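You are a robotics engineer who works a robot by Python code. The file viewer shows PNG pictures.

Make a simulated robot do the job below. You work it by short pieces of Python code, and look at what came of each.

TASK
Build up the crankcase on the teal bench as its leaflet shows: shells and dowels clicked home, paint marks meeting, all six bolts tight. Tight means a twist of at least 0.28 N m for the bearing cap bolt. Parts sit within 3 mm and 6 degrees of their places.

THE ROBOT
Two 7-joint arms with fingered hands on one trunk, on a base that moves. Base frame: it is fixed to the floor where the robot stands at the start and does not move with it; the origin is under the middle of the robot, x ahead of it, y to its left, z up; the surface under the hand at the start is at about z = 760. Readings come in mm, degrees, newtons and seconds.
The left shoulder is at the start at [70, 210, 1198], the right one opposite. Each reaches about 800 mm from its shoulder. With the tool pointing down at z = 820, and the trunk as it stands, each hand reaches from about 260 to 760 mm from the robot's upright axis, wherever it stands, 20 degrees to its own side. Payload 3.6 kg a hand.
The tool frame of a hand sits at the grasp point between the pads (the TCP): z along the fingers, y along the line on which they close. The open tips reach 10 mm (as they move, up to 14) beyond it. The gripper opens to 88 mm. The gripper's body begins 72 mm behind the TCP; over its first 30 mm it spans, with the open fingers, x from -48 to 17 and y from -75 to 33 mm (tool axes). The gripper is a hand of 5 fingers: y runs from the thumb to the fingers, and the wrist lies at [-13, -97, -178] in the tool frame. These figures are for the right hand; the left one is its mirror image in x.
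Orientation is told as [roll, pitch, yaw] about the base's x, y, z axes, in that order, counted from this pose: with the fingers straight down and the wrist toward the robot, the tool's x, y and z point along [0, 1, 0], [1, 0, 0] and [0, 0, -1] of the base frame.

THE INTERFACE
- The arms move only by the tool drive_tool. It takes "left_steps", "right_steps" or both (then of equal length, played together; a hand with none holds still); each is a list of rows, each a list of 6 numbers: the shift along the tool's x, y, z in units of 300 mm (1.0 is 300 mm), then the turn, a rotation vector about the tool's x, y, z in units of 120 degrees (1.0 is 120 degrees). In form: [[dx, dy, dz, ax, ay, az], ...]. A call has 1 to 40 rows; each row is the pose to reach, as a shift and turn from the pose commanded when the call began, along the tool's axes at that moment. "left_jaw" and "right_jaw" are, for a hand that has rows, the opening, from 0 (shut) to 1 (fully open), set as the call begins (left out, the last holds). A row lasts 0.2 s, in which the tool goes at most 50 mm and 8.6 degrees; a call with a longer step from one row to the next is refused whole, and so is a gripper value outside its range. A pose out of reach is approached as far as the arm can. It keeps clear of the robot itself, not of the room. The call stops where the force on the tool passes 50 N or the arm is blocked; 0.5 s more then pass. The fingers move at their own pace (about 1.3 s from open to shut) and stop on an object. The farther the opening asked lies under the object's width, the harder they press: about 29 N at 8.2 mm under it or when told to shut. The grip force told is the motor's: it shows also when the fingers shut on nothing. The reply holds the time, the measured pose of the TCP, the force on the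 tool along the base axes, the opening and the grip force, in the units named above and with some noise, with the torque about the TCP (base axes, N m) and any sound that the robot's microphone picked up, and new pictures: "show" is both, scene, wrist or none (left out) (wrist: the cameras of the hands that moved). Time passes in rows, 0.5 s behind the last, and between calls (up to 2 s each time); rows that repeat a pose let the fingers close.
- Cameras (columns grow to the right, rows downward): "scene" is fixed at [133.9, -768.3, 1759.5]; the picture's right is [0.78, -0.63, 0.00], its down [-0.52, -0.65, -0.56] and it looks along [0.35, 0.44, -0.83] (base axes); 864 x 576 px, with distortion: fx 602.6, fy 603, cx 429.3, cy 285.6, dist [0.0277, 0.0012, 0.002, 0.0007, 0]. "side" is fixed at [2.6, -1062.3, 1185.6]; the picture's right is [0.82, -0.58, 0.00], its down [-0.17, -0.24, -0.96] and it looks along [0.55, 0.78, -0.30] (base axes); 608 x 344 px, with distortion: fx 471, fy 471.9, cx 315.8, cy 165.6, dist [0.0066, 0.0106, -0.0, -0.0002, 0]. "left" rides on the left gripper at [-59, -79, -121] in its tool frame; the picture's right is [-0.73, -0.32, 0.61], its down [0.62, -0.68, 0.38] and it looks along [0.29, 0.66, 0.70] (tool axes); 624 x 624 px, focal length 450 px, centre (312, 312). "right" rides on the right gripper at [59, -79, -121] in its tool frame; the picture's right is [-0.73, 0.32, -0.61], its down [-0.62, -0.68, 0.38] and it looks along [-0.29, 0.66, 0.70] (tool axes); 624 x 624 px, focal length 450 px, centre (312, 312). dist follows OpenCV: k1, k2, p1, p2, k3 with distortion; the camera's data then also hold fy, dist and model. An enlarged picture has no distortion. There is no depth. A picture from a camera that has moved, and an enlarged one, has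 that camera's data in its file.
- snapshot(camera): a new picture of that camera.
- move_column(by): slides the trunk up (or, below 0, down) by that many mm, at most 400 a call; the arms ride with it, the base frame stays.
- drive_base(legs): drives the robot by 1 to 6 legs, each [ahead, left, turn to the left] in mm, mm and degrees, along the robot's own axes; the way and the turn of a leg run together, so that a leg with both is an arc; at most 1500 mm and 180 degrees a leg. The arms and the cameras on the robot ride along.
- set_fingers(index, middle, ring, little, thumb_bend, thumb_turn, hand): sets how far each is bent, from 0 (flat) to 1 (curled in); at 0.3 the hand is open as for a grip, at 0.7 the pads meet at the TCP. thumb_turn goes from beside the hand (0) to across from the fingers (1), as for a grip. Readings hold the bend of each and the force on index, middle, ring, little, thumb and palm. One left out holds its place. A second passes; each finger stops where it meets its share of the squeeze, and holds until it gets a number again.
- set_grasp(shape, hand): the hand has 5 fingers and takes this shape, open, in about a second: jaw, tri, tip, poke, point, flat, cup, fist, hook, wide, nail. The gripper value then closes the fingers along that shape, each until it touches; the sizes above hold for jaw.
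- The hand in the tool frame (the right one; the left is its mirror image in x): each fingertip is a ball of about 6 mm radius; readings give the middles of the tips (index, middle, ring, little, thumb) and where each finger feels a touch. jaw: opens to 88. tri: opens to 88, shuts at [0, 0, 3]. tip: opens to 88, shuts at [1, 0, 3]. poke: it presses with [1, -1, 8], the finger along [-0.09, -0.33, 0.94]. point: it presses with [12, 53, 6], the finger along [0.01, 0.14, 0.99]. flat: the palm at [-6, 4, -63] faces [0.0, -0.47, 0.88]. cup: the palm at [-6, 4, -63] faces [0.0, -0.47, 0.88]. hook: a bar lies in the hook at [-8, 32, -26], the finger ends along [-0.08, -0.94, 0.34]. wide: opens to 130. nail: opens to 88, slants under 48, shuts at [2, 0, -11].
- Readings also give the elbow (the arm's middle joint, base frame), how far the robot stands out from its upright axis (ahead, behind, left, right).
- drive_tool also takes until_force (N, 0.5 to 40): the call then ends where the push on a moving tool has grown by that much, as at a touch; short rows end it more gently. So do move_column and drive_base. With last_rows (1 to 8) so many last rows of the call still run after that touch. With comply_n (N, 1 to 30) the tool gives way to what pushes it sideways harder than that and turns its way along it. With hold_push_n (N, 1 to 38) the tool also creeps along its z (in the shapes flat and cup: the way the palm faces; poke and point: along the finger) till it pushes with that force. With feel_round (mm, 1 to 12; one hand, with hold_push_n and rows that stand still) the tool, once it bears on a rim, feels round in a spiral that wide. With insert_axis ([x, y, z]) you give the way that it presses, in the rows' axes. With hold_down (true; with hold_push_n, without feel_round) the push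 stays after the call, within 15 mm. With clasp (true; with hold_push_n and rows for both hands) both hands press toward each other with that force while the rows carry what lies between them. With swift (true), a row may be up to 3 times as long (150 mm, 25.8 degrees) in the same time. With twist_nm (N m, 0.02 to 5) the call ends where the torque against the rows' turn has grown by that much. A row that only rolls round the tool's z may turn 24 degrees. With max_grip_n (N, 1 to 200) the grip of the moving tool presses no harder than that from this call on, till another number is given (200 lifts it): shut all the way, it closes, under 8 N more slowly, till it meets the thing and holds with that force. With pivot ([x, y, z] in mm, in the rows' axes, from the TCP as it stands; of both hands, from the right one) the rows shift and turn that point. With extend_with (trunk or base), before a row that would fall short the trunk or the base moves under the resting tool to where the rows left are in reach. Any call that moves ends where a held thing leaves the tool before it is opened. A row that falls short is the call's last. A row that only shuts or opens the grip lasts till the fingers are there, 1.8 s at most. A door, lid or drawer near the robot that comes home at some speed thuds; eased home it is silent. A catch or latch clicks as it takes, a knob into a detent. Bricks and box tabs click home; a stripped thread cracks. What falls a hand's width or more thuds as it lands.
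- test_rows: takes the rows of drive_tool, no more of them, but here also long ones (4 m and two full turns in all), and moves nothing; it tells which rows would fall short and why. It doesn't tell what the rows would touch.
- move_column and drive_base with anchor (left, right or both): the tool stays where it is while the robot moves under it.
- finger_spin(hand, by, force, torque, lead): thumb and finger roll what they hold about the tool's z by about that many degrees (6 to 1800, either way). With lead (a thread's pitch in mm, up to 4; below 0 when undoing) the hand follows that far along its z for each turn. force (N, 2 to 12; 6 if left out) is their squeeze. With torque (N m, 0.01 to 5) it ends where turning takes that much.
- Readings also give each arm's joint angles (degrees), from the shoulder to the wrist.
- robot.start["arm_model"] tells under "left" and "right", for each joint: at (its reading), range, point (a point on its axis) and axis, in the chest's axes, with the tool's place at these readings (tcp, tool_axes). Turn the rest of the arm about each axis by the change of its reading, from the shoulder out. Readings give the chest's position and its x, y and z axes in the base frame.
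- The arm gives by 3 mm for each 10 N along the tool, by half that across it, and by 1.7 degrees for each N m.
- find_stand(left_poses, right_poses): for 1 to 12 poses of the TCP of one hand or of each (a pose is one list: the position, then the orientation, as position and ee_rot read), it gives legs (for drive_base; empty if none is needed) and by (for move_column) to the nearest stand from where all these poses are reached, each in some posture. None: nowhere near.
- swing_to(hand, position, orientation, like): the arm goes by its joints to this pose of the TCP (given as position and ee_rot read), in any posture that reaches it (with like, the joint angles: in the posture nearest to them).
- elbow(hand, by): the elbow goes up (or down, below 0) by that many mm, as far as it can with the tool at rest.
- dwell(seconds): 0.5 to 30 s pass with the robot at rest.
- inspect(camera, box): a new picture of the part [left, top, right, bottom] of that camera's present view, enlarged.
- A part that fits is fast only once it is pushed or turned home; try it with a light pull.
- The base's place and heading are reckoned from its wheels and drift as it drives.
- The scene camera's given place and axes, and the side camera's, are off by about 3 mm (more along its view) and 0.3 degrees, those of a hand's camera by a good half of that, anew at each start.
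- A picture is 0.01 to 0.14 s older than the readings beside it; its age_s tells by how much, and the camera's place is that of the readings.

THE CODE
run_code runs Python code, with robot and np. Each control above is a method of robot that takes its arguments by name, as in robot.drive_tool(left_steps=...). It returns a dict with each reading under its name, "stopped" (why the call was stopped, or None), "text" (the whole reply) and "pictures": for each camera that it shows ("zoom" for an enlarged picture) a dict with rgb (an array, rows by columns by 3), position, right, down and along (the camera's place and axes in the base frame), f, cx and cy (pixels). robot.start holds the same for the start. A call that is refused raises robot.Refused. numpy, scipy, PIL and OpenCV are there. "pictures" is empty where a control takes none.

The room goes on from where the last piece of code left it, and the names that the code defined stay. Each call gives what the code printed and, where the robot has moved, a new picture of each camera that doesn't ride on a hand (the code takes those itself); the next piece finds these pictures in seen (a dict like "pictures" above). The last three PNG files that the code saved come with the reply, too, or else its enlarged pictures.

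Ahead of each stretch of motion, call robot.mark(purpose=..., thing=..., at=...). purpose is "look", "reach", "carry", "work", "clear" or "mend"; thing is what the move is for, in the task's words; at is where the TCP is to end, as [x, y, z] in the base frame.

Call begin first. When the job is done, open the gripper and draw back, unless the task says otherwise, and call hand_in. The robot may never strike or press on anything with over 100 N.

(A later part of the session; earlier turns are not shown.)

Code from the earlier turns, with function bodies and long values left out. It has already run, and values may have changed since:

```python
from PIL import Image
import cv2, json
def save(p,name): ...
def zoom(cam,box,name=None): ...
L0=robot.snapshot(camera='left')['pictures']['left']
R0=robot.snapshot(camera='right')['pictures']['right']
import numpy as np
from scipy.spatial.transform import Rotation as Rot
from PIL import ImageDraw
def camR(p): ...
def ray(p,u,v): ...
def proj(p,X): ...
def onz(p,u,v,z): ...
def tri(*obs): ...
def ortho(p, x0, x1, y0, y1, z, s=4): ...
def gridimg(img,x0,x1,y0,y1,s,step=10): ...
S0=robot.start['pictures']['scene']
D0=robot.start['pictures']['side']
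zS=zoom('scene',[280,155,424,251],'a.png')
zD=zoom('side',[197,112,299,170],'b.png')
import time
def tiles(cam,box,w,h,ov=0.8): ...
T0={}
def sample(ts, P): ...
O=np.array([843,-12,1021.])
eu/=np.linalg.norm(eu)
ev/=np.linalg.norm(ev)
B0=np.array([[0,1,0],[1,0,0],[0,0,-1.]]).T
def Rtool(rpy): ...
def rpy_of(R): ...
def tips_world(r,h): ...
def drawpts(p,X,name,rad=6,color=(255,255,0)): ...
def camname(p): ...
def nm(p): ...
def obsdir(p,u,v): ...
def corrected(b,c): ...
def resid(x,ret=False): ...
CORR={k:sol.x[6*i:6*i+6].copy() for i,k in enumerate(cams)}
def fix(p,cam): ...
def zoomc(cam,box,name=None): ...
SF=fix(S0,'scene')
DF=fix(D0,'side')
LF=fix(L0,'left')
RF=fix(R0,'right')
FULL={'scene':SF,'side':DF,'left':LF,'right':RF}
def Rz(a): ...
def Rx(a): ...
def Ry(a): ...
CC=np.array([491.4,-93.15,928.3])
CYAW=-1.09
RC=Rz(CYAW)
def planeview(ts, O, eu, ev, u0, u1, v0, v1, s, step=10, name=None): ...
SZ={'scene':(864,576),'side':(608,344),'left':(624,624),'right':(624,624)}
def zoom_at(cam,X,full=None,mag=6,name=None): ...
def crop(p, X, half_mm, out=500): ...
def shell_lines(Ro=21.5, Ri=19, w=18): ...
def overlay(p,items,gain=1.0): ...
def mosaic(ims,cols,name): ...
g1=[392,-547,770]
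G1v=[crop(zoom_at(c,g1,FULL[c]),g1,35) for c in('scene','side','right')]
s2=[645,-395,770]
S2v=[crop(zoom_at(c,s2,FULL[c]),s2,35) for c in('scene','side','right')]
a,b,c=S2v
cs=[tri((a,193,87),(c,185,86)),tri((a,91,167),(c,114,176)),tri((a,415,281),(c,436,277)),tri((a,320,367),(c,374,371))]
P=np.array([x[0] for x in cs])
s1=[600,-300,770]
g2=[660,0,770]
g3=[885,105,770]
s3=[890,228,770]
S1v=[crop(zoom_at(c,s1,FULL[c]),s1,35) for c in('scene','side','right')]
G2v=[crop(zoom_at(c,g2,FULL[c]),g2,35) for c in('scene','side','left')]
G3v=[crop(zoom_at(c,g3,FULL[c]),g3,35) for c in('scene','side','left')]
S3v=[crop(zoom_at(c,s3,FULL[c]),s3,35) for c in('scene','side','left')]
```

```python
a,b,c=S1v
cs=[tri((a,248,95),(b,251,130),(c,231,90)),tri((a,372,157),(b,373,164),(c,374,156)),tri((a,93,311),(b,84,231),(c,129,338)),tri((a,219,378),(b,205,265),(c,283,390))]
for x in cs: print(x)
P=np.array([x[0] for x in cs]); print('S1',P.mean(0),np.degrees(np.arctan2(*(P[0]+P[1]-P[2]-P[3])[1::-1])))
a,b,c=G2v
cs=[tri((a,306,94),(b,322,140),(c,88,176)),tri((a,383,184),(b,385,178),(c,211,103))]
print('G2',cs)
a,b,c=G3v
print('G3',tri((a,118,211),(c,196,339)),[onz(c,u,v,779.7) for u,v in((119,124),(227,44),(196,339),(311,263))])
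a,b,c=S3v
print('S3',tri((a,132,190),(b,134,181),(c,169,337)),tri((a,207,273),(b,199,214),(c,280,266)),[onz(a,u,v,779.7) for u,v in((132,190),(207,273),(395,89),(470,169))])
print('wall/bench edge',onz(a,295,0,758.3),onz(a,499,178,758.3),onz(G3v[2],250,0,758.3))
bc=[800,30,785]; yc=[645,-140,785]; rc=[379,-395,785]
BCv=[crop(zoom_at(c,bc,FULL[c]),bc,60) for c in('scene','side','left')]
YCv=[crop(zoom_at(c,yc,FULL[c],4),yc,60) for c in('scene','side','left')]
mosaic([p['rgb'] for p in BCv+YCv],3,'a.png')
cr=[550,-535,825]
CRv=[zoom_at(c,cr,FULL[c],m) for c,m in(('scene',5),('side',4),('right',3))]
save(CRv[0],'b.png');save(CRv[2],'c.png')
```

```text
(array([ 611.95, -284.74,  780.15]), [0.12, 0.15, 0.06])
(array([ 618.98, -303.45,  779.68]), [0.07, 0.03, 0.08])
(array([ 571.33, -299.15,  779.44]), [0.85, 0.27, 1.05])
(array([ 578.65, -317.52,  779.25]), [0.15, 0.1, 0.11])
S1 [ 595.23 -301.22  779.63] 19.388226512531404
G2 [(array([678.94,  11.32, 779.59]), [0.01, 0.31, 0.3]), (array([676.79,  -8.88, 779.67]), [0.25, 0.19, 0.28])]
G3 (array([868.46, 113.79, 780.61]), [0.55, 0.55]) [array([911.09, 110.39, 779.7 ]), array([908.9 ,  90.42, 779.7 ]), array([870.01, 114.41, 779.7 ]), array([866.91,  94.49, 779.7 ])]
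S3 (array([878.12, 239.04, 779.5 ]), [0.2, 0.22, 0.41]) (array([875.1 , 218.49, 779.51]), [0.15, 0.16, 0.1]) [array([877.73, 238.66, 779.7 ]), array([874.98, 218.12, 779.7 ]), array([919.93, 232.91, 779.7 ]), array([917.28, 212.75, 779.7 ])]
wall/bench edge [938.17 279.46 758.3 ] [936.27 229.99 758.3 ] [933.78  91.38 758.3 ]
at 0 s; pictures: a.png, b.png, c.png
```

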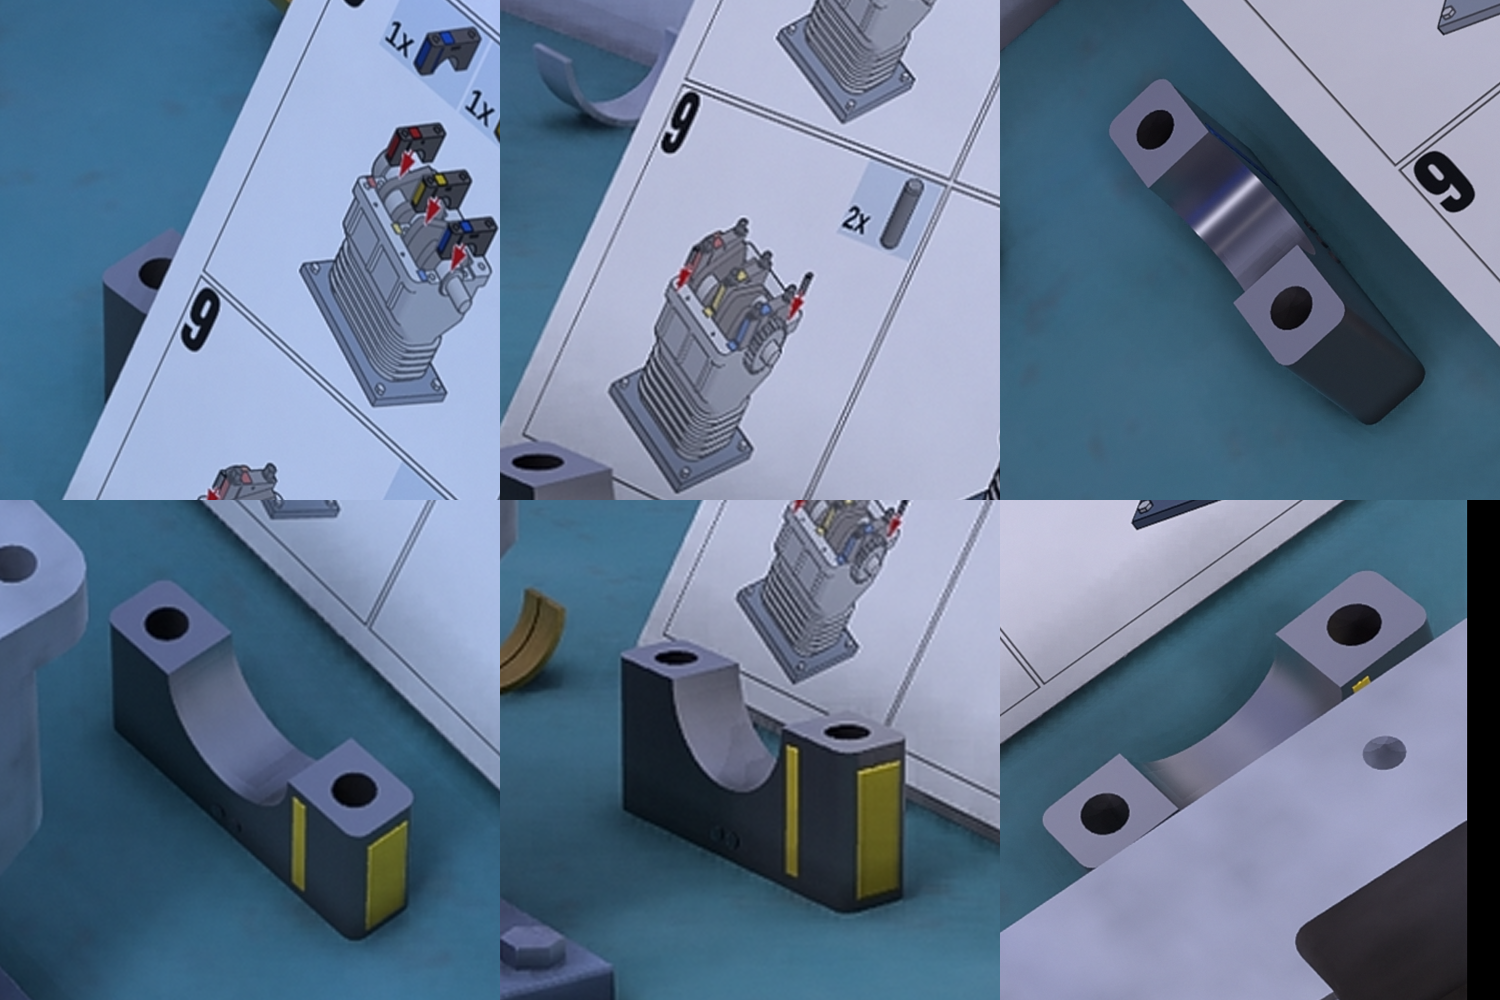

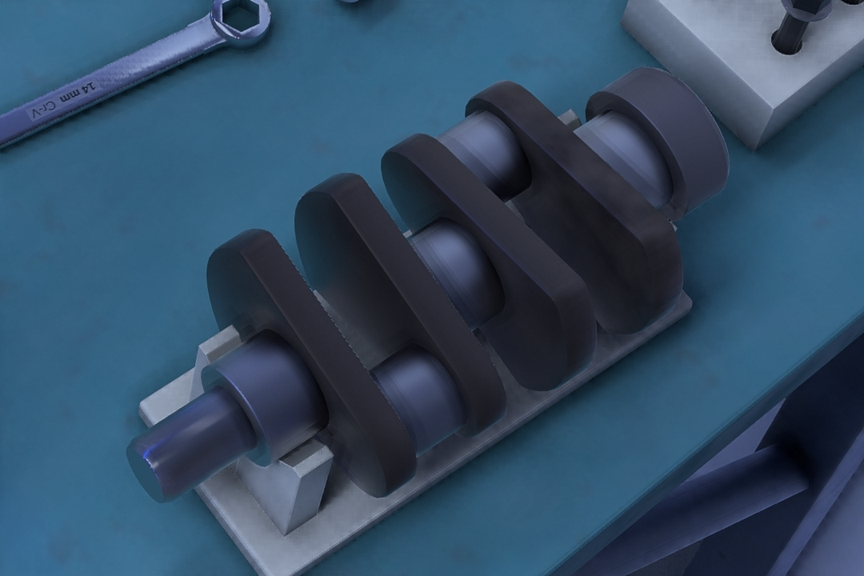

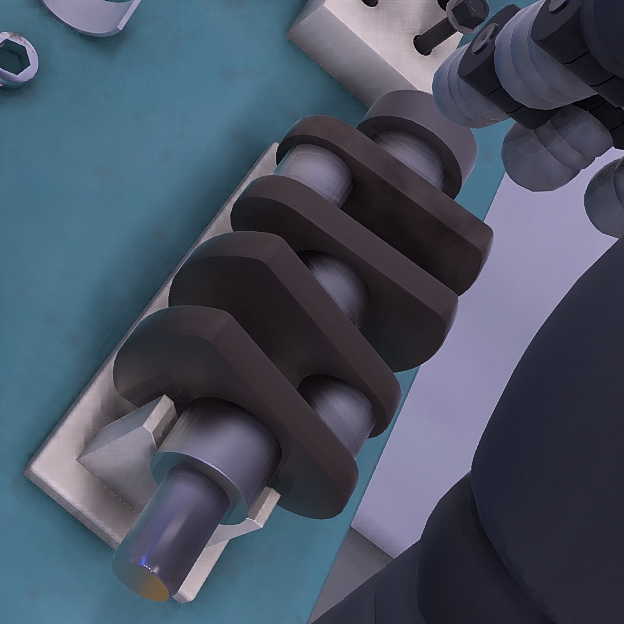

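```python
a,b,c=YCv
print('YC',tri((a,166,123),(b,177,158),(c,105,313)),tri((a,354,289),(b,347,232),(c,354,124)))
a,b,c=BCv
print('BC',onz(c,155,129,798.3),onz(c,291,307,798.3),tri((a,158,272),(c,291,307)))
zt=zoom_at('right',O+eu*335+ev*262+np.array([5,0,0]),RF,5)
im=planeview([zt],np.array([698.48,-411.49,776.51]),eu,-ev,-145,10,-15,90,8,0,'a.png')
zt2=zoom_at('right',O+eu*245+ev*160+np.array([5,0,0]),RF,5,'b.png')
zt2=zoom_at('right',O+eu*350+ev*160+np.array([5,0,0]),RF,5,'c.png')
```

```text
YC (array([ 647.05, -105.42,  798.4 ]), [0.24, 0.21, 0.14]) (array([ 649.45, -173.4 ,  798.48]), [0.18, 0.09, 0.12])
BC [837.37  31.03 798.3 ] [769.55  26.05 798.3 ] (array([768.36,  25.7 , 799.87]), [0.03, 0.03])
at 0 s; pictures: a.png, b.png, c.png
```

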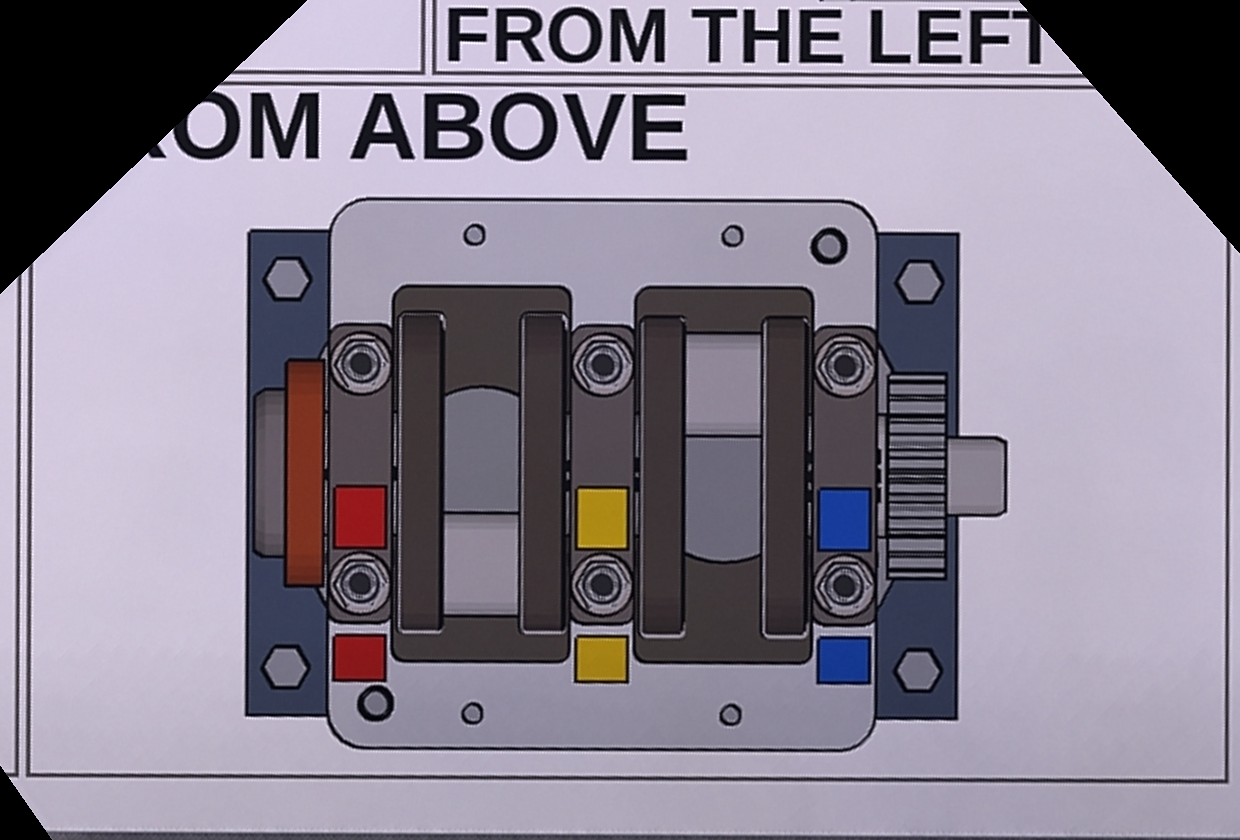

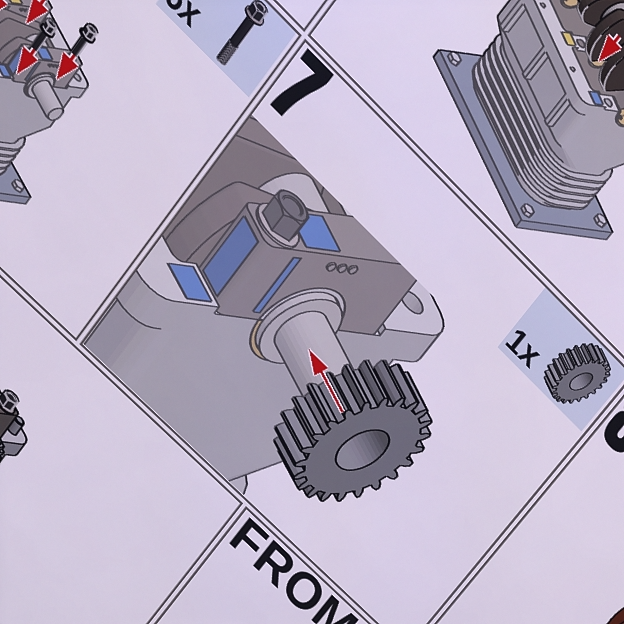

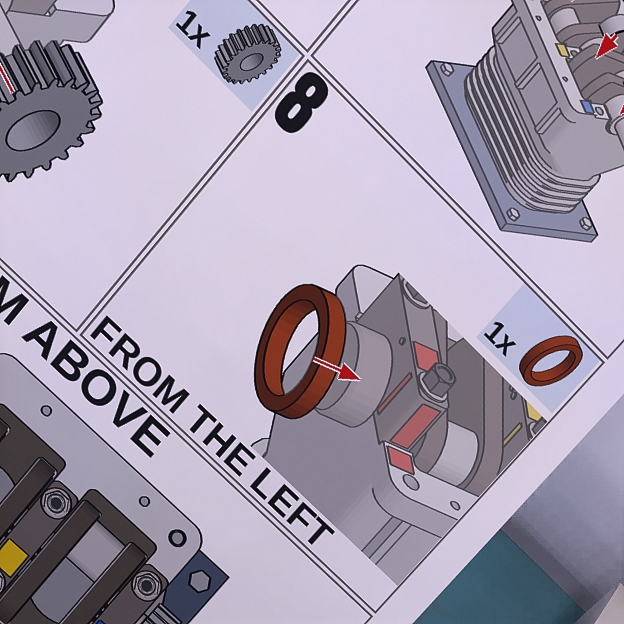

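```python
p1=zoomc('scene',[0,20,400,576],'a.png')
p2=zoomc('side',[0,0,330,344],'b.png')
planeview([SF],[0,0,0],[0,-1,0],[1,0,0],-900,700,-400,1000,0.8,100,'c.png')
print(onz(SF,178,154,758.3),onz(SF,459,522,758.3),onz(SF,697,321,758.3),onz(SF,384,61,758.3))
```

```text
[346.68 435.04 758.3 ] [ 323.68 -615.34  758.3 ] [ 924.25 -620.91  758.3 ] [940.98 420.65 758.3 ]
at 0 s; pictures: a.png, b.png, c.png
```

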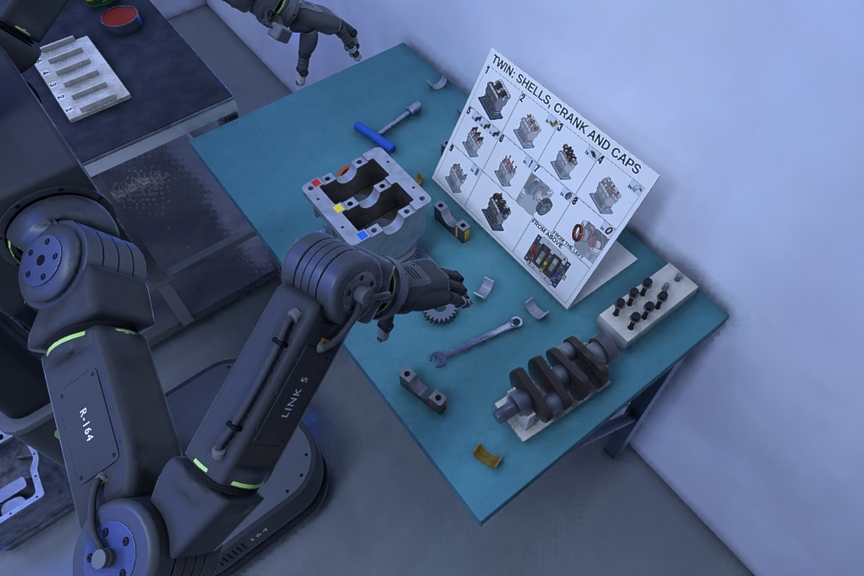

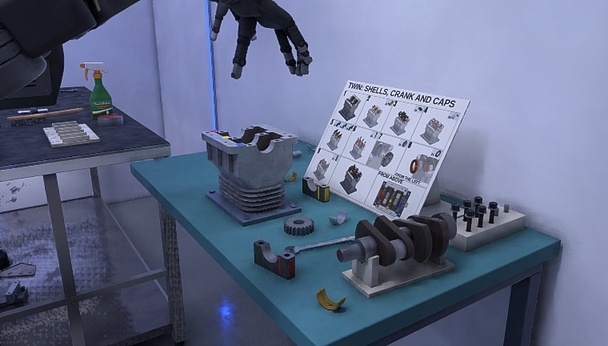

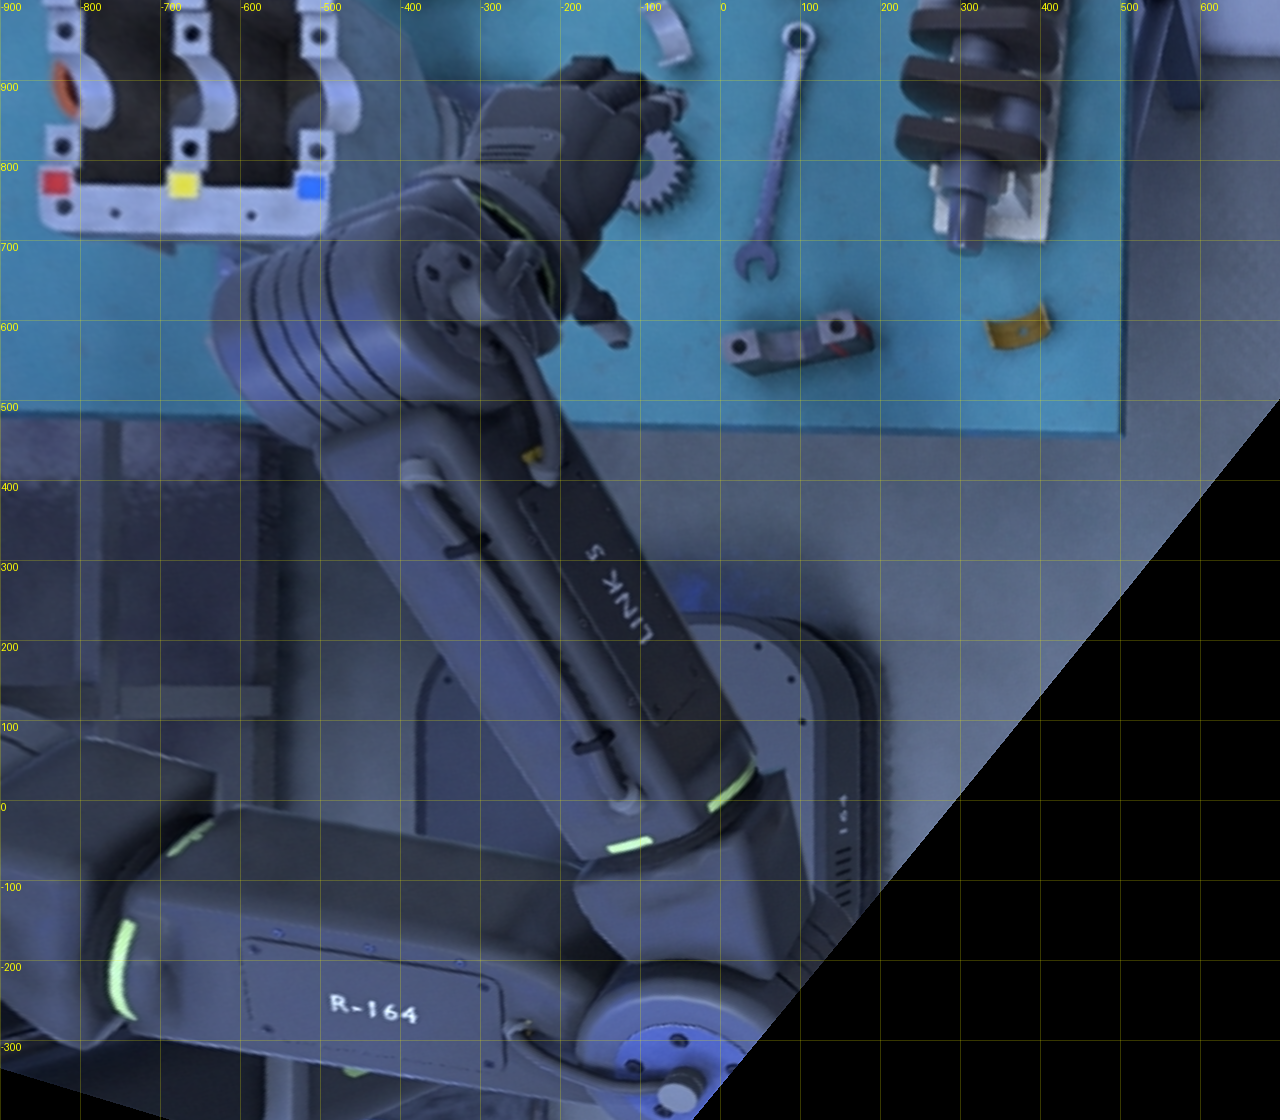

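```python
AM=robot.start['arm_model']
ARM={}
for h in('left','right'):
    m=AM[h]; ax=np.array(m['axis'],float); ax/=np.linalg.norm(ax,axis=1)[:,None]
    U,_,Vt=np.linalg.svd(np.array(m['tool_axes'],float).T)
    ARM[h]=dict(q0=np.array(m['at']),lo=np.array(m['range'])[:,0],hi=np.array(m['range'])[:,1],pt=np.array(m['point'],float),ax=ax,tcp=np.array(m['tcp'],float),R=U@Vt)
def rodr(a,t):
    K=np.array([[0,-a[2],a[1]],[a[2],0,-a[0]],[-a[1],a[0],0]]); return np.eye(3)+np.sin(t)*K+(1-np.cos(t))*K@K
def fk(h,q,full=False):
    A=ARM[h]; R=np.eye(3); t=np.zeros(3); P=[];X=[]
    for i in range(7):
        P.append(R@A['pt'][i]+t); X.append(R@A['ax'][i])
        Ri=rodr(A['ax'][i],np.radians(q[i]-A['q0'][i])); t=t+R@(A['pt'][i]-Ri@A['pt'][i]); R=R@Ri
    p=R@A['tcp']+t
    return (p,R@A['R'],np.array(P),np.array(X)) if full else (p,R@A['R'])
def logR(R):
    v=np.array([R[2,1]-R[1,2],R[0,2]-R[2,0],R[1,0]-R[0,1]])/2; s=np.linalg.norm(v); c=(np.trace(R)-1)/2
    if s<1e-6: return v if c>0 else Rot.from_matrix(R).as_rotvec()
    return v/s*np.arctan2(s,c)
def ik(h,p,R,q,iters=60,center=0.0):
    # p,R in chest frame
    A=ARM[h]; q=np.array(q,float); mid=(A['lo']+A['hi'])/2; half=(A['hi']-A['lo'])/2
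    for it in range(iters):
        pp,RR,P,X=fk(h,q,True); e=np.concatenate([p-pp,200*logR(R@RR.T)])
        ne=np.linalg.norm(e)
        if ne<0.2 and (center==0 or it>iters*0.6): break
        J=np.vstack([np.cross(X,pp-P).T,200*X.T]); 
        if ne>60: e*=60/ne
        w=np.ones(7)
        for _ in range(3):
            Jw=J*w; Ji=(Jw.T@np.linalg.inv(Jw@Jw.T+25*np.eye(6)))*w[:,None]
            dq=Ji@e
            if center and it<iters*0.6:
                u=(q-mid)/half; g=-center*u**7*w; dq=dq+g-Ji@(J@g)
            qn=q+np.degrees(dq); bad=((qn<A['lo'])&(q<=A['lo']+1e-6))|((qn>A['hi'])&(q>=A['hi']-1e-6))
            if not (bad&(w>0)).any(): break
            w[bad]=0
        q=np.clip(qn,A['lo'],A['hi'])
    pp,RR=fk(h,q); return q,np.linalg.norm(np.concatenate([p-pp,200*logR(R@RR.T)]))
def margin(h,q): A=ARM[h]; return np.minimum(q-A['lo'],A['hi']-q).min()
rng=np.random.default_rng(0)
def ik_all(h,p,R,n=12):
    A=ARM[h]; out=[]
    for i in range(n):
        q,e=ik(h,p,R,A['lo']+(A['hi']-A['lo'])*(0.1+0.8*rng.random(7)),80,0.3)
        if e<1: out.append(q)
    return sorted(out,key=lambda q:-margin(h,q))
for h in ARM:
    p,R=fk(h,np.zeros(7)); _,_,P,X=fk(h,np.zeros(7),True); print(h,p,'\n',P,'\n',X)
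t=time.time()
for q in ik_all('right',np.array([330,-93,920-1198.]),Rtool([0,0,89])): print(q,fk('right',q,True)[2][3])
print(time.time()-t)
```

```text
left [  39.6   198.21 -798.38] 
 [[  67.7   144.2     0.1 ]
 [  67.7   212.1    -0.  ]
 [  67.87  211.97  -92.01]
 [  97.38  211.62 -306.72]
 [  68.47  211.44 -399.98]
 [  68.84  211.2  -597.96]
 [  68.94  211.07 -653.  ]] 
 [[ 0. -1.  0.]
 [ 1. -0.  0.]
 [-0.  0.  1.]
 [ 0. -1.  0.]
 [-0.  0.  1.]
 [ 0. -1.  0.]
 [-0.  0.  1.]]
right [  39.75 -196.96 -797.83] 
 [[  67.7  -140.5     0.5 ]
 [  67.7  -208.5     0.6 ]
 [  67.89 -208.65  -91.36]
 [  97.43 -208.94 -306.11]
 [  68.55 -209.04 -399.39]
 [  68.99 -209.31 -597.39]
 [  69.05 -209.32 -652.44]] 
 [[ 0. -1.  0.]
 [-1. -0. -0.]
 [ 0. -0. -1.]
 [-0. -1.  0.]
 [ 0. -0. -1.]
 [-0. -1.  0.]
 [ 0. -0. -1.]]
[ 71.42  60.1  -91.99 133.08  82.83 -47.77 -19.93] [ 236.38 -460.    -56.43]
[ 52.87  58.7  -71.28 133.08  80.19 -57.59 -21.77] [ 219.43 -456.42 -101.73]
[  47.74   57.64  -65.47  133.11 -100.62   60.57  157.6 ] [ 214.13 -453.61 -115.29]
[-56.29 144.83  25.71 133.09 112.69  -4.48 -32.97] [ 296.69 -374.7   122.65]
[-55.07 147.    23.83 133.09 -40.92   2.39 121.54] [ 298.89 -365.52  130.41]
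[-55.07 147.    23.83 133.09 -40.9    2.39 121.52] [ 298.89 -365.52  130.41]
[-55.07 147.    23.83 133.09 -40.92   2.39 121.54] [ 298.89 -365.52  130.41]
0.3288295269012451
at 0 s; pictures: none, as the robot has not moved
```

```python
def Rg(yaw,lean=0,pitch=0):
    # yaw about z; lean about closing axis (tool y); pitch about tool x
    return Rz(yaw)@B0@Ry(lean)@Rx(pitch)
print(Rg(-96,20).T, Rg(89,20).T, Rg(0,0,20).T,sep='\n')
poses=[('right','G1',[398,-567,771],Rg(17)),('right','G1put',[510,-168,921],Rg(89)),('right','G1hi',[510,-168,990],Rg(89)),
('right','crank',[553,-533,850],Rg(-5)),('right','crankput',[491,-93,953],Rg(89)),('right','crankhi',[491,-93,1030],Rg(89)),
('right','S1',[595,-301,771],Rg(109)),('right','S1b',[595,-301,771],Rg(-71)),('right','S2',[643,-396,771],Rg(3.6)),('right','red',[379,-395,790],Rg(102)),('right','yel',[648,-139,790],Rg(92)),
('right','capput',[491,-168,960],Rg(-1)),('right','S3put',[491,-18,940],Rg(-1)),
('left','G2',[637,5,771],Rg(-96)),('left','G3',[869,104,771],Rg(-95,20)),('left','S3',[877,228,771],Rg(-98,20)),('left','Gput',[471,-18,921],Rg(-91)),('left','Gput2',[471,-93,921],Rg(-91,20)),
('left','blue',[803,28,790],Rg(4)),('left','capput',[491,-93,960],Rg(-1)),('left','Sput',[491,-168,940],Rg(-1)),
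('left','ho',[560,0,1080],Rx(-90)@B0),('right','ho',[560,0,1080],Rx(90)@B0)]
def evalstand(bx,by,hd,zc,poses,n=4):
    s=''
    for h,name,p,R in poses:
        pc=Rz(hd).T@(np.array(p)-[bx,by,zc]); Rc=Rz(hd).T@R
        w=pc+Rc@np.array([-13 if h=='right' else 13,-97,-178]); sh=ARM[h]['pt'][1]; d=np.linalg.norm(w-sh)
        qs=ik_all(h,pc,Rc,n) if d<602 else []
        s+='%s%s d%d m%s | '%(h[0],name,d,int(margin(h,qs[0])) if qs else 'X')
    print((bx,by,hd,zc),s,'\n')
for st_ in [(160,0,0,1198),(160,0,0,1100),(170,40,0,1100),(170,40,0,1020),(190,40,0,1150)]:
    evalstand(*st_,poses)
```

```text
[[ 0.93 -0.1   0.34]
 [-0.1  -0.99  0.  ]
 [ 0.34 -0.04 -0.94]]
[[-0.94  0.02  0.34]
 [ 0.02  1.    0.  ]
 [-0.34  0.01 -0.94]]
[[ 0.    1.    0.  ]
 [ 0.94  0.   -0.34]
 [-0.34  0.   -0.94]]
(160, 0, 0, 1198) rG1 d477 m19 | rG1put d315 m16 | rG1hi d300 m12 | rcrank d434 m16 | rcrankput d283 m8 | rcrankhi d275 m7 | rS1 d513 m15 | rS1b d408 m2 | rS2 d454 m50 | rred d405 m31 | ryel d494 m22 | rcapput d179 mX | rS3put d257 m3 | lG2 d511 m40 | lG3 d653 mX | lS3 d676 mX | lGput d306 m14 | lGput2 d304 m13 | lblue d559 m28 | lcapput d340 m8 | lSput d409 mX | lho d271 m6 | rho d271 m6 |  

(160, 0, 0, 1100) rG1 d434 m27 | rG1put d299 m12 | rG1hi d306 m14 | rcrank d406 m20 | rcrankput d276 m7 | rcrankhi d295 m7 | rS1 d473 m11 | rS1b d357 m0 | rS2 d409 m30 | rred d359 m9 | ryel d457 m21 | rcapput d172 mX | rS3put d244 m1 | lG2 d471 m35 | lG3 d621 mX | lS3 d645 mX | lGput d290 mX | lGput2 d285 m9 | lblue d526 m16 | lcapput d336 m14 | lSput d401 m3 | lho d240 m0 | rho d239 m0 |  

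(170, 40, 0, 1100) rG1 d470 m31 | rG1put d299 m12 | rG1hi d307 m14 | rcrank d434 m17 | rcrankput d267 mX | rcrankhi d286 m9 | rS1 d481 m10 | rS1b d351 m0 | rS2 d423 m18 | rred d386 m26 | ryel d451 m19 | rcapput d160 mX | rS3put d209 mX | lG2 d473 m30 | lG3 d613 mX | lS3 d629 mX | lGput d302 m8 | lGput2 d309 m14 | lblue d532 m23 | lcapput d367 m9 | lSput d434 mX | lho d239 m0 | rho d227 mX |  

(170, 40, 0, 1020) rG1 d450 m20 | rG1put d309 m14 | rG1hi d333 m20 | rcrank d428 m36 | rcrankput d287 m9 | rcrankhi d324 m15 | rS1 d463 m2 | rS1b d324 mX | rS2 d401 m36 | rred d366 mX | ryel d435 m18 | rcapput d195 mX | rS3put d230 mX | lG2 d454 m24 | lG3 d598 m14 | lS3 d614 mX | lGput d312 m5 | lGput2 d318 m16 | lblue d518 mX | lcapput d384 m12 | lSput d445 m1 | lho d241 m0 | rho d230 mX |  

(190, 40, 0, 1150) rG1 d486 m38 | rG1put d285 m9 | rG1hi d281 m8 | rcrank d436 m41 | rcrankput d246 m1 | rcrankhi d252 m2 | rS1 d484 mX | rS1b d358 m0 | rS2 d430 m44 | rred d398 m32 | ryel d450 m33 | rcapput d137 mX | rS3put d197 mX | lG2 d474 mX | lG3 d609 mX | lS3 d625 mX | lGput d290 m10 | lGput2 d303 m13 | lblue d530 m17 | lcapput d357 m4 | lSput d428 mX | lho d233 mX | rho d221 mX |
at 0 s; pictures: none, as the robot has not moved
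```

```python
AN={}
for h in ARM:
    p0,R0_,P,X=fk(h,np.zeros(7),True)
    S=P[1].copy(); e=P[3]-S; e[1]=0; f=P[5]-P[3]; f[1]=0
    AN[h]=dict(S=S,e=e,f=f,R0=R0_,wt=R0_.T@(P[5]-p0),sg=1 if h=='left' else -1)
def RyA(a):
    c,s=np.cos(a),np.sin(a); return np.array([[c,0,s],[0,1,0],[-s,0,c]])
SW=np.radians(np.arange(0,360,4.))
def aik(h,p,R,sw=SW):
    A=AN[h]; W=p+R@A['wt']-A['S']; d=np.linalg.norm(W); e,f=A['e'],A['f']
    le,lf=np.linalg.norm(e),np.linalg.norm(f); c=(d*d-le*le-lf*lf)/(2*le*lf)
    if abs(c)>1: return None
    q4=np.arccos(c)+np.arctan2(e[0],-e[2])-np.arctan2(f[0],-f[2])
    R4=RyA(-q4); w=e+R4@f; a1=w/np.linalg.norm(w); a2=e-a1*(e@a1); a2/=np.linalg.norm(a2); Fa=np.array([a1,a2,np.cross(a1,a2)])
    b1=W/d; ref=np.array([-0.3,0,-1.]); u=ref-b1*(ref@b1); u/=np.linalg.norm(u); v=np.cross(b1,u)*A['sg']
    b2=np.cos(sw)[:,None]*u+np.sin(sw)[:,None]*v; b3=np.cross(b1,b2)
    Fb=np.stack([np.broadcast_to(b1,b2.shape),b2,b3],2); M=Fb@Fa
    # M = Ry(a) Rx(b) Rz(c)
    b=np.arcsin(np.clip(-M[:,1,2],-1,1)); a=np.arctan2(M[:,0,2],M[:,2,2]); c=np.arctan2(M[:,1,0],M[:,1,1])
    N=np.transpose(M@R4,(0,2,1))@(R@A['R0'].T)
    be=np.arccos(np.clip(N[:,2,2],-1,1)); al=np.arctan2(N[:,1,2],N[:,0,2]); ga=np.arctan2(N[:,2,1],-N[:,2,0])
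    sg=A['sg']; out=[]
    for (a_,b_,c_) in((a,b,c),(a+np.pi,np.pi-b,c+np.pi)):
        for (l_,m_,n_) in((al,be,ga),(al+np.pi,-be,ga+np.pi)):
            out.append(np.stack([-a_,sg*b_,sg*c_,np.full_like(a,q4),sg*l_,-m_,sg*n_],1))
    Q=(np.degrees(np.array(out))+180)%360-180
    El=A['S']+M@e
    mg=np.minimum(Q-ARM[h]['lo'],ARM[h]['hi']-Q).min(2)
    return Q,mg,El,d
h='right'; p=np.array([330,-93,920-1198.]); R=Rtool([0,0,89]); Q,mg,El,d=aik(h,p,R)
i=np.unravel_index(mg.argmax(),mg.shape); print(Q[i],fk(h,Q[i])[0],np.abs(fk(h,Q[i])[1]-R).max())
h='left'; p=np.array([330,93,920-1198.]); R=Rtool([0,0,-89]); Q,mg,El,d=aik(h,p,R)
i=np.unravel_index(mg.argmax(),mg.shape); print(Q[i],fk(h,Q[i])[0],np.abs(fk(h,Q[i])[1]-R).max())
def best(h,p,R,stand):
    bx,by,hd,zc=stand; Rh=Rz(hd)
    r=aik(h,Rh.T@(np.array(p,float)-[bx,by,zc]),Rh.T@R)
    if r is None: return -30,None,999
    Q,mg,El,d=r; ok=(El[:,1]*AN[h]['sg']>170)|(El[:,0]>230)
    m=np.where(ok[None]&(Q[:,:,1]<95),mg,-30); i=np.unravel_index(m.argmax(),m.shape)
    return m[i],Q[i],d
poses=[('right','G1',[398,-567,771],Rg(17)),('right','G1put',[510,-168,921],Rg(89)),
('right','crank',[553,-533,850],Rg(-5)),('right','crankput',[491,-93,953],Rg(89)),('right','crankhi',[491,-93,1030],Rg(89)),
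('right','S1',[595,-301,771],Rg(109)),('right','S2',[643,-396,771],Rg(3.6)),('right','red',[379,-395,790],Rg(102)),('right','yel',[648,-139,790],Rg(92)),
('right','bluput',[491,-168,960],Rg(-1)),('right','S3put',[491,-168,940],Rg(-1)),
('left','G2',[637,5,771],Rg(-96)),('left','G3',[869,104,771],Rg(-95,40)),('left','S3',[877,228,771],Rg(-98,45)),('left','Gput',[471,-18,921],Rg(-91)),('left','Gput2',[471,-93,921],Rg(-91,40)),
('left','blue',[803,28,790],Rg(4)),('left','capput',[491,-93,960],Rg(-1)),('left','capput2',[491,-18,960],Rg(-1)),('left','Sput',[491,-93,940],Rg(-1)),('left','Sput2',[491,-18,940],Rg(-1))]
res=[]
t=time.time()
for bx in(60,90,120,150):
  for by in(-40,0,40,80,120):
    for hd in(-30,-20,-10,0):
        ms=np.array([[best(h,p,R,(bx,by,hd,zc))[0] for h,n,p,R in poses] for zc in(1050,1150,1250)])
        res.append((ms.max(0).min(),bx,by,hd,ms))
res.sort(key=lambda r:-r[0]); print(time.time()-t)
print([n for h,n,p,R in poses])
for r in res[:6]: print(r[:4]); print(r[4].astype(int))
```

```text
[ 35.67  53.54 -51.46 133.08  77.08 -68.91 -24.43] [ 330.29  -94.26 -277.97] 0.0032394037287699125
[ 36.38  52.95 -52.18 133.05  76.54 -68.91 -23.63] [ 330.88   93.39 -277.74] 0.0031629086704268498
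2.550351142883301
['G1', 'G1put', 'crank', 'crankput', 'crankhi', 'S1', 'S2', 'red', 'yel', 'bluput', 'S3put', 'G2', 'G3', 'S3', 'Gput', 'Gput2', 'blue', 'capput', 'capput2', 'Sput', 'Sput2']
(np.float64(6.427253965043747), 120, 0, -10)
[[ 19  27  32  26  27  10  41   8  26   4   3  37  47  33  10   0  26  20   7  19   6]
 [ 53  30  46  24  25  13  50  19  29   1   1  40  20 -30  10   2  31  18   4  18   5]
 [ 58  37  57  29  25   5  58  28  27   6   8  43 -30 -30  18  13  34  14   9  12   7]]
(np.float64(6.0793377292797), 150, 40, -20)
[[ 37  26  34  28  25   5  41   4  24   5   4  37  54  49   1  -2  20  17   4  17   2]
 [ 46  31  45  26  27   7  50  15  26   2   2  45  59  48   1   0  25  15   0  16   1]
 [ 48  35  55  31  27 -30  53  22  20   7   9  50  29 -30   9  10  31  10   6  10   7]]
(np.float64(5.849939475102701), 120, 40, -10)
[[ 20  23  33  26  24   6  42   7  23   3   2  37  47  39  14   6  26  19  14  19  13]
 [ 38  31  47  24  25   9  51  14  27   0   1  41  19 -30  15   9  30  15  11  13  12]
 [ 49  34  57  29  25 -30  55  24  24   5   7  44 -30 -30  22  13  25  11  11   9  11]]
(np.float64(4.073515864422291), 120, -40, -10)
[[ 19  29  30  28  30  14  38   9  28   6   5  36  44  18   7  -6  27  13   2  12   0]
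 [ 29  29  44  26  27  17  46  23  31   3   3  39  14 -30   7  -3  32  10  -1  11   0]
 [ 61  36  55  30  26  14  55  31  28   8  10  42 -30 -30  15   8  41  11   4  11   5]]
(np.float64(2.5876120984130466), 120, 0, -20)
[[ 36  28  35  33  27   5  42  10  21  12  11  37  51  39   2  -7  23  13   0  12   0]
 [ 50  33  44  34  33   4  48  18  22   9   9  43  46  23   2  -4  29  10  -2  10  -2]
 [ 54  35  53  37  34 -30  49  24 -30  14  15  46 -30 -30  10   7  36   9   2   9   3]]
(np.float64(2.326197742448244), 150, 120, -10)
[[ 17  14  31  20  15   0  43   7  21   0   0  39  50  52  20  18  24   8  18   7  16]
 [ 31  23  44  20  21   2  53   6  25  -2  -2  43  39  42  20  13  25   5  13   4  11]
 [-30  30  47  25  21 -30  45  15  24   3   5  36 -30 -30  27  11 -30   1   7   2   6]]
at 0 s; pictures: none, as the robot has not moved
```

```python
from scipy.spatial.transform import Slerp
ST={'r':robot.start}
WT={'t':np.zeros(3),'yaw':0.0,'stand':0}   # odom -> world
def o2w(p,R=None):
    Q=Rz(WT['yaw']); p=Q@np.array(p,float)+WT['t']
    return p if R is None else (p,Q@R)
def w2o(p,R=None):
    Q=Rz(WT['yaw']).T; p=Q@(np.array(p,float)-WT['t'])
    return p if R is None else (p,Q@R)
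def pose(h,r=None):
    r=r or ST['r']; return o2w(r[h+'_position'],Rtool(r[h+'_ee_rot']))
def upd(r):
    if 'left_position' in r: ST['r']=r
    return r
def tipsW(h,r=None):
    r=r or ST['r']; p,R=pose(h,r); return p+np.array(r[h+'_fingertips'])@R.T
def rep(h,r=None,tips=False):
    r=r or ST['r']; p,R=pose(h,r)
    print(f"t={r['clock']:.1f} {h} p={p} rpy={rpy_of(R)} F={np.array(r[h+'_force'])} T={np.array(r[h+'_torque'])} w={r[h+'_gripper_width']} g={r[h+'_finger_force']} ff={r[h+'_finger forces']} q={r[h+'_joint angles']} stop={r.get('stopped')} chestz={r['chest position'][2]}")
    if tips: print('  tips',r[h+'_fingertips'],'bend',r[h+'_bend'])
    known=('clock','left_','right_','trunk travel','robot x','stands out','chest ')
    for l in r['text'].split('\n'):
        if l.strip() and not l.startswith(known): print('   >>',l)
def slerp(Ra,Rb,t): return Ra@Rot.from_rotvec(t*Rot.from_matrix(Ra.T@Rb).as_rotvec()).as_matrix()
def mix(a,b,t): return (a[0]+(b[0]-a[0])*t,slerp(a[1],b[1],t))
def ang(Ra,Rb): return np.degrees(np.linalg.norm(Rot.from_matrix(Ra.T@Rb).as_rotvec()))
def dense(wps,blend=60):
    wps=[(np.array(p,float),R) for p,R in wps]; n=len(wps); out=[wps[0]]
    L=[max(np.linalg.norm(wps[i+1][0]-wps[i][0]),1e-6) for i in range(n-1)]
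    cur=wps[0]
    for i in range(1,n):
        if i<n-1:
            b=blend[i-1] if hasattr(blend,'__len__') else blend
            a=mix(wps[i],wps[i-1],min(0.5 if i>1 else 0.7,b/L[i-1])); c=mix(wps[i],wps[i+1],min(0.5 if i<n-2 else 0.7,b/L[i]))
            out+=[mix(cur,a,t) for t in np.linspace(0,1,21)[1:]]
            out+=[mix(mix(a,wps[i],t),mix(wps[i],c,t),t) for t in np.linspace(0,1,21)[1:]]; cur=c
        else: out+=[mix(cur,wps[i],t) for t in np.linspace(0,1,21)[1:]]
    return out
def cost(D,v,w): return np.concatenate([[0],np.cumsum([max(np.linalg.norm(D[i+1][0]-D[i][0])/v,ang(D[i][1],D[i+1][1])/w)+1e-9 for i in range(len(D)-1)])])
def nrows(D,v,w,ease=True):
    T=cost(D,v,w)[-1]
    return int(np.ceil(T+ (2.0 if ease and T>0.6 else 0)))
def timed(D,n,v,w,ease=True):
    s=cost(D,v,w); k=np.ones(n)
    if ease and n>=3:
        k=np.minimum(k,np.minimum((np.arange(n)+1)/2.5,(n-np.arange(n))/3.2))
    u=np.cumsum(k)/k.sum()*s[-1]; out=[]
    for x in u:
        i=min(max(np.searchsorted(s,x)-1,0),len(D)-2); out.append(mix(D[i],D[i+1],min(1,(x-s[i])/(s[i+1]-s[i]))))
    return out
def torows(P,start):
    p0,R0=start
    return [list(map(float,np.concatenate([R0.T@(p-p0)/300,np.degrees(Rot.from_matrix(R0.T@R).as_rotvec())/120]))) for p,R in P]
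def plan(paths,v=42,w=7.5,blend=60,ease=True,hold=0,n=None,starts=None):
    S={h:(starts or {}).get(h,pose(h)) for h in paths}
    D={h:dense([S[h]]+list(wp),blend) for h,wp in paths.items()}
    n=n or max(max(nrows(d,v,w,ease) for d in D.values()),1)
    P={h:timed(D[h],n,v,w,ease) for h in D}
    for h in P: P[h]=P[h]+[P[h][-1]]*hold
    return P,{h+'_steps':torows(P[h],S[h]) for h in P}
def test(paths,**k):
    P,rows=plan(paths,**k); r=robot.test_rows(**rows); print(len(list(P.values())[0]),'rows:',r['text']); return P
LOG=[]
def go(paths,jaw=None,v=42,w=7.5,blend=60,ease=True,hold=0,n=None,quiet=False,starts=None,**kw):
    P,rows=plan(paths,v,w,blend,ease,hold,n,starts)
    for h,j in (jaw or {}).items(): kw[h+'_jaw']=float(j)
    r=upd(robot.drive_tool(**rows,**kw)); LOG.append(r['text'])
    if not quiet:
        for h in paths:
            rep(h); p,R=pose(h); print('   err',p-P[h][-1][0],round(ang(R,P[h][-1][1]),2),'rows',len(P[h]))
    return r
def grip(h,j,n=1,**kw):
    r=upd(robot.drive_tool(**{h+'_steps':[[0]*6]*n,h+'_jaw':float(j)},**kw)); LOG.append(r['text']); rep(h,tips=True); return r
def mark(purpose,thing,at): robot.mark(purpose=purpose,thing=thing,at=[float(round(x,1)) for x in w2o(at)])
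def fix(p,cam):
    q=dict(p); q['raw']={k:np.array(p[k],float) for k in ('position','right','down','along')}; q['cam']=cam; q['stand']=WT['stand']
    pos,R=corrected(p,CORR[cam])
    if cam in('left','right'):
        pos,Rt=o2w(pos,R.T); R=Rt.T
    q['position']=pos; q['right'],q['down'],q['along']=R
    return q
def snap(cam,name=None):
    p=fix(robot.snapshot(camera=cam)['pictures'][cam],cam)
    if name: save(p,name)
    return p
ZB=758.3
# shells: centre (x,y), yaw of the long way
SH={'G1':([392.26,-547.54],106.9),'G2':([656.6,3.45],-6.0),'G3':([889.2,102.4],-5.6),'S1':([595.3,-301.2],19.5),'S2':([643.4,-395.8],92.8),'S3':([897.7,225.7],-7.3)}
mark('reach','lower shell',[398,-566,775])
r=upd(robot.set_grasp(shape='tip',hand='right')); rep('right',tips=True); print(r['text'])
snap('right','a.png'); zoomc('side',[215,10,330,90],'b.png')
```

```text
t=0.9 right p=[ 352.3 -437.9 1115. ] rpy=[ 0.1  0.1 -0. ] F=[0.3 0.1 0.3] T=[0.01 0.02 0.  ] w=88.4 g=0.1 ff=[0.0, 0.0, 0.0, 0.0, 0.0, 0.1] q=[-62.4, 69.5, 90.0, 127.8, 87.2, -81.0, 17.5] stop=None chestz=1198.1
  tips [[0.7, 48.9, 1.8], [-8.4, -2.8, -34.7], [-21.2, -6.7, -41.3], [-31.7, -7.6, -46.0], [-0.5, -50.1, 1.0]] bend [0.31, 0.9, 0.92, 0.92, 0.33, 0.97]
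clock: 0.9
left_position: [501.6, -17.9, 1148.4]
left_ee_rot: [0.1, 0.1, 0.1]
left_force: [0.4, 0.6, -0.5]
left_torque: [-0.01, -0.02, 0.01]
left_gripper_width: 87.6
left_finger_force: 0.2
left_shape: jaw
left_bend: [0.3, 0.3, 0.3, 0.3, 0.3, 0.97]
left_finger forces: [0.0, 0.0, 0.1, 0.0, 0.1, 0.0]
left_fingertips: [[-5.5, 48.6, 2.0], [9.1, 50.4, 3.2], [23.1, 50.1, 0.2], [36.3, 47.2, -16.0], [0.2, -50.0, 1.9]]
left_joint angles: [119.0, 18.4, -98.7, 103.3, 79.9, -80.9, 86.3]
left_elbow: [334.8, 279.6, 1339.6]
right_position: [352.3, -437.9, 1115.0]
right_ee_rot: [0.1, 0.1, 0.0]
right_force: [0.3, 0.1, 0.3]
right_torque: [0.01, 0.02, 0.0]
right_gripper_width: 88.4
right_finger_force: 0.1
right_shape: tip
right_bend: [0.31, 0.9, 0.92, 0.92, 0.33, 0.97]
right_finger forces: [0.0, 0.0, 0.0, 0.0, 0.0, 0.1]
right_fingertips: [[0.7, 48.9, 1.8], [-8.4, -2.8, -34.7], [-21.2, -6.7, -41.3], [-31.7, -7.6, -46.0], [-0.5, -50.1, 1.0]]
right_joint angles: [-62.4, 69.5, 90.0, 127.8, 87.2, -81.0, 17.5]
right_elbow: [0.7, -507.2, 1161.5]
trunk travel left (down, up): [-734.0, 206.0]
robot x, y, heading: [0.3, 3.6, 0.0]
stands out: [566.0, 267.0, 335.0, 568.0]
chest position: [3.3, -1.0, 1198.1]
chest axes: [[1.0, 0.0, -0.0019], [0.0, 1.0, 0.0015], [0.0019, -0.0015, 1.0]]
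at 1 s; pictures: scene, side, a.png, b.png
```

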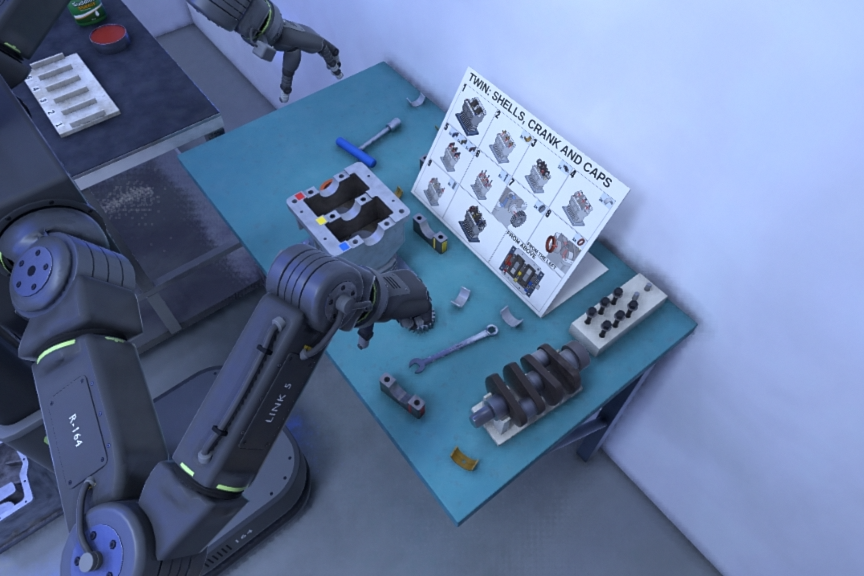

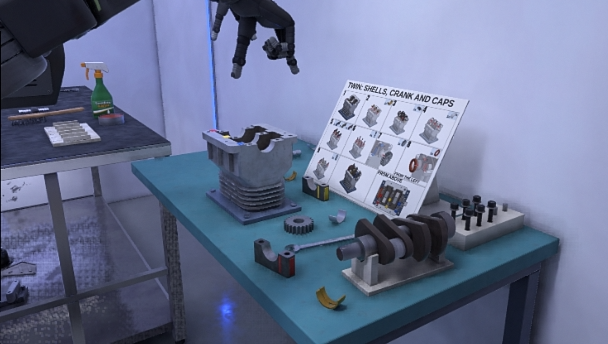

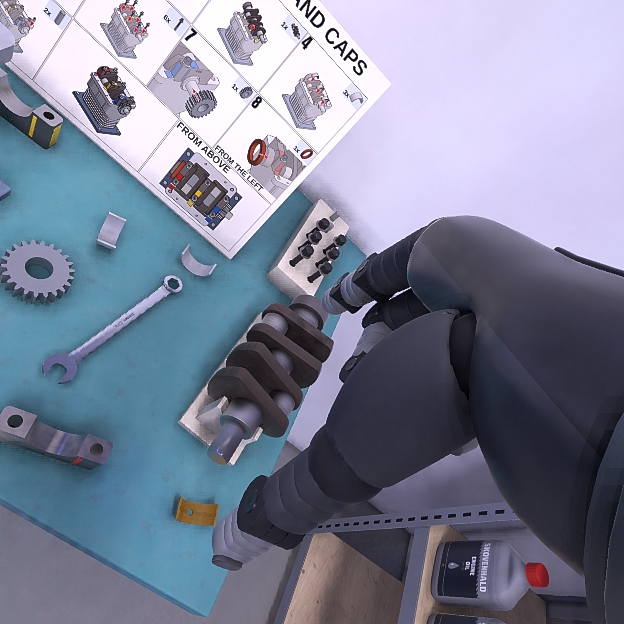

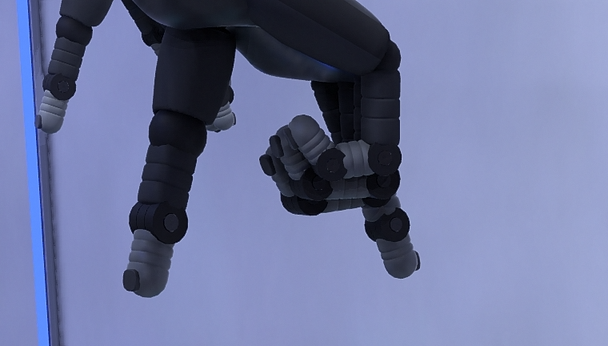

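```python
pz=zoomc('side',[215,10,330,90])
def onplane(p,u,v,P0,n):
    o,d=ray(p,u,v); return o+d*((np.array(P0)-o)@n)/(d@n)
pT,RT=pose('right')
def intool(p,u,v,x): return RT.T@(onplane(p,u,v,pT+RT[:,0]*x,RT[:,0])-pT)
for n,u,v,x in [('l mcp',376,60,-38),('l pip',388,160,-41),('l dip',335,164,-39),('l tip',303,131,-31.7),('i dip',397,224,-4),('i tip',400,261,0.7),('th ip',172,223,-8),('th tip',147,277,-0.5),('th mcp',181,125,-1),('m low',300,213,-8.4),('m pip low',380,200,-9)]:
    print(n,intool(pz,u,v,x))
def shell_pose(k):
    c,yaw=SH[k]; return np.array([c[0],c[1],ZB+21.5]),Rz(yaw)
# pinch on the limb 20 deg below the end
def limb(k,side,a=22): 
    c,R=shell_pose(k); return c+R@np.array([side*20.25*np.cos(np.radians(a)),0,-20.25*np.sin(np.radians(a))])
Rg1=Rg(16.9,0); TIPC=np.array([0.5,0,4.0])
pg1=limb('G1',-1)-Rg1@TIPC; print(pg1)
P=test({'right':[(pg1+[0,0,45],Rg1)]})
```

```text
l mcp [-38.    15.64 -65.38]
l pip [-41.    17.91 -34.11]
l dip [-39.    -1.02 -33.29]
l tip [-31.7   -8.41 -43.47]
i dip [-4.   44.7  -9.74]
i tip [ 0.7  48.81  3.71]
th ip [ -8.   -44.53 -14.39]
th tip [ -0.5  -50.71   3.29]
th mcp [ -1.   -36.38 -44.82]
m low [ -8.4    3.13 -15.58]
m pip low [ -9.    34.65 -18.69]
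[ 397.86 -565.98  776.21]
10 rows: every row is in reach
right fingertips at the last pose, as now bent (base frame): [[445.0, -551.0, 820.0], [397.0, -574.0, 858.0], [397.0, -587.0, 864.0], [399.0, -597.0, 869.0], [350.0, -580.0, 821.0]]
at 1 s; pictures: scene, side, 118_zoom.png
```

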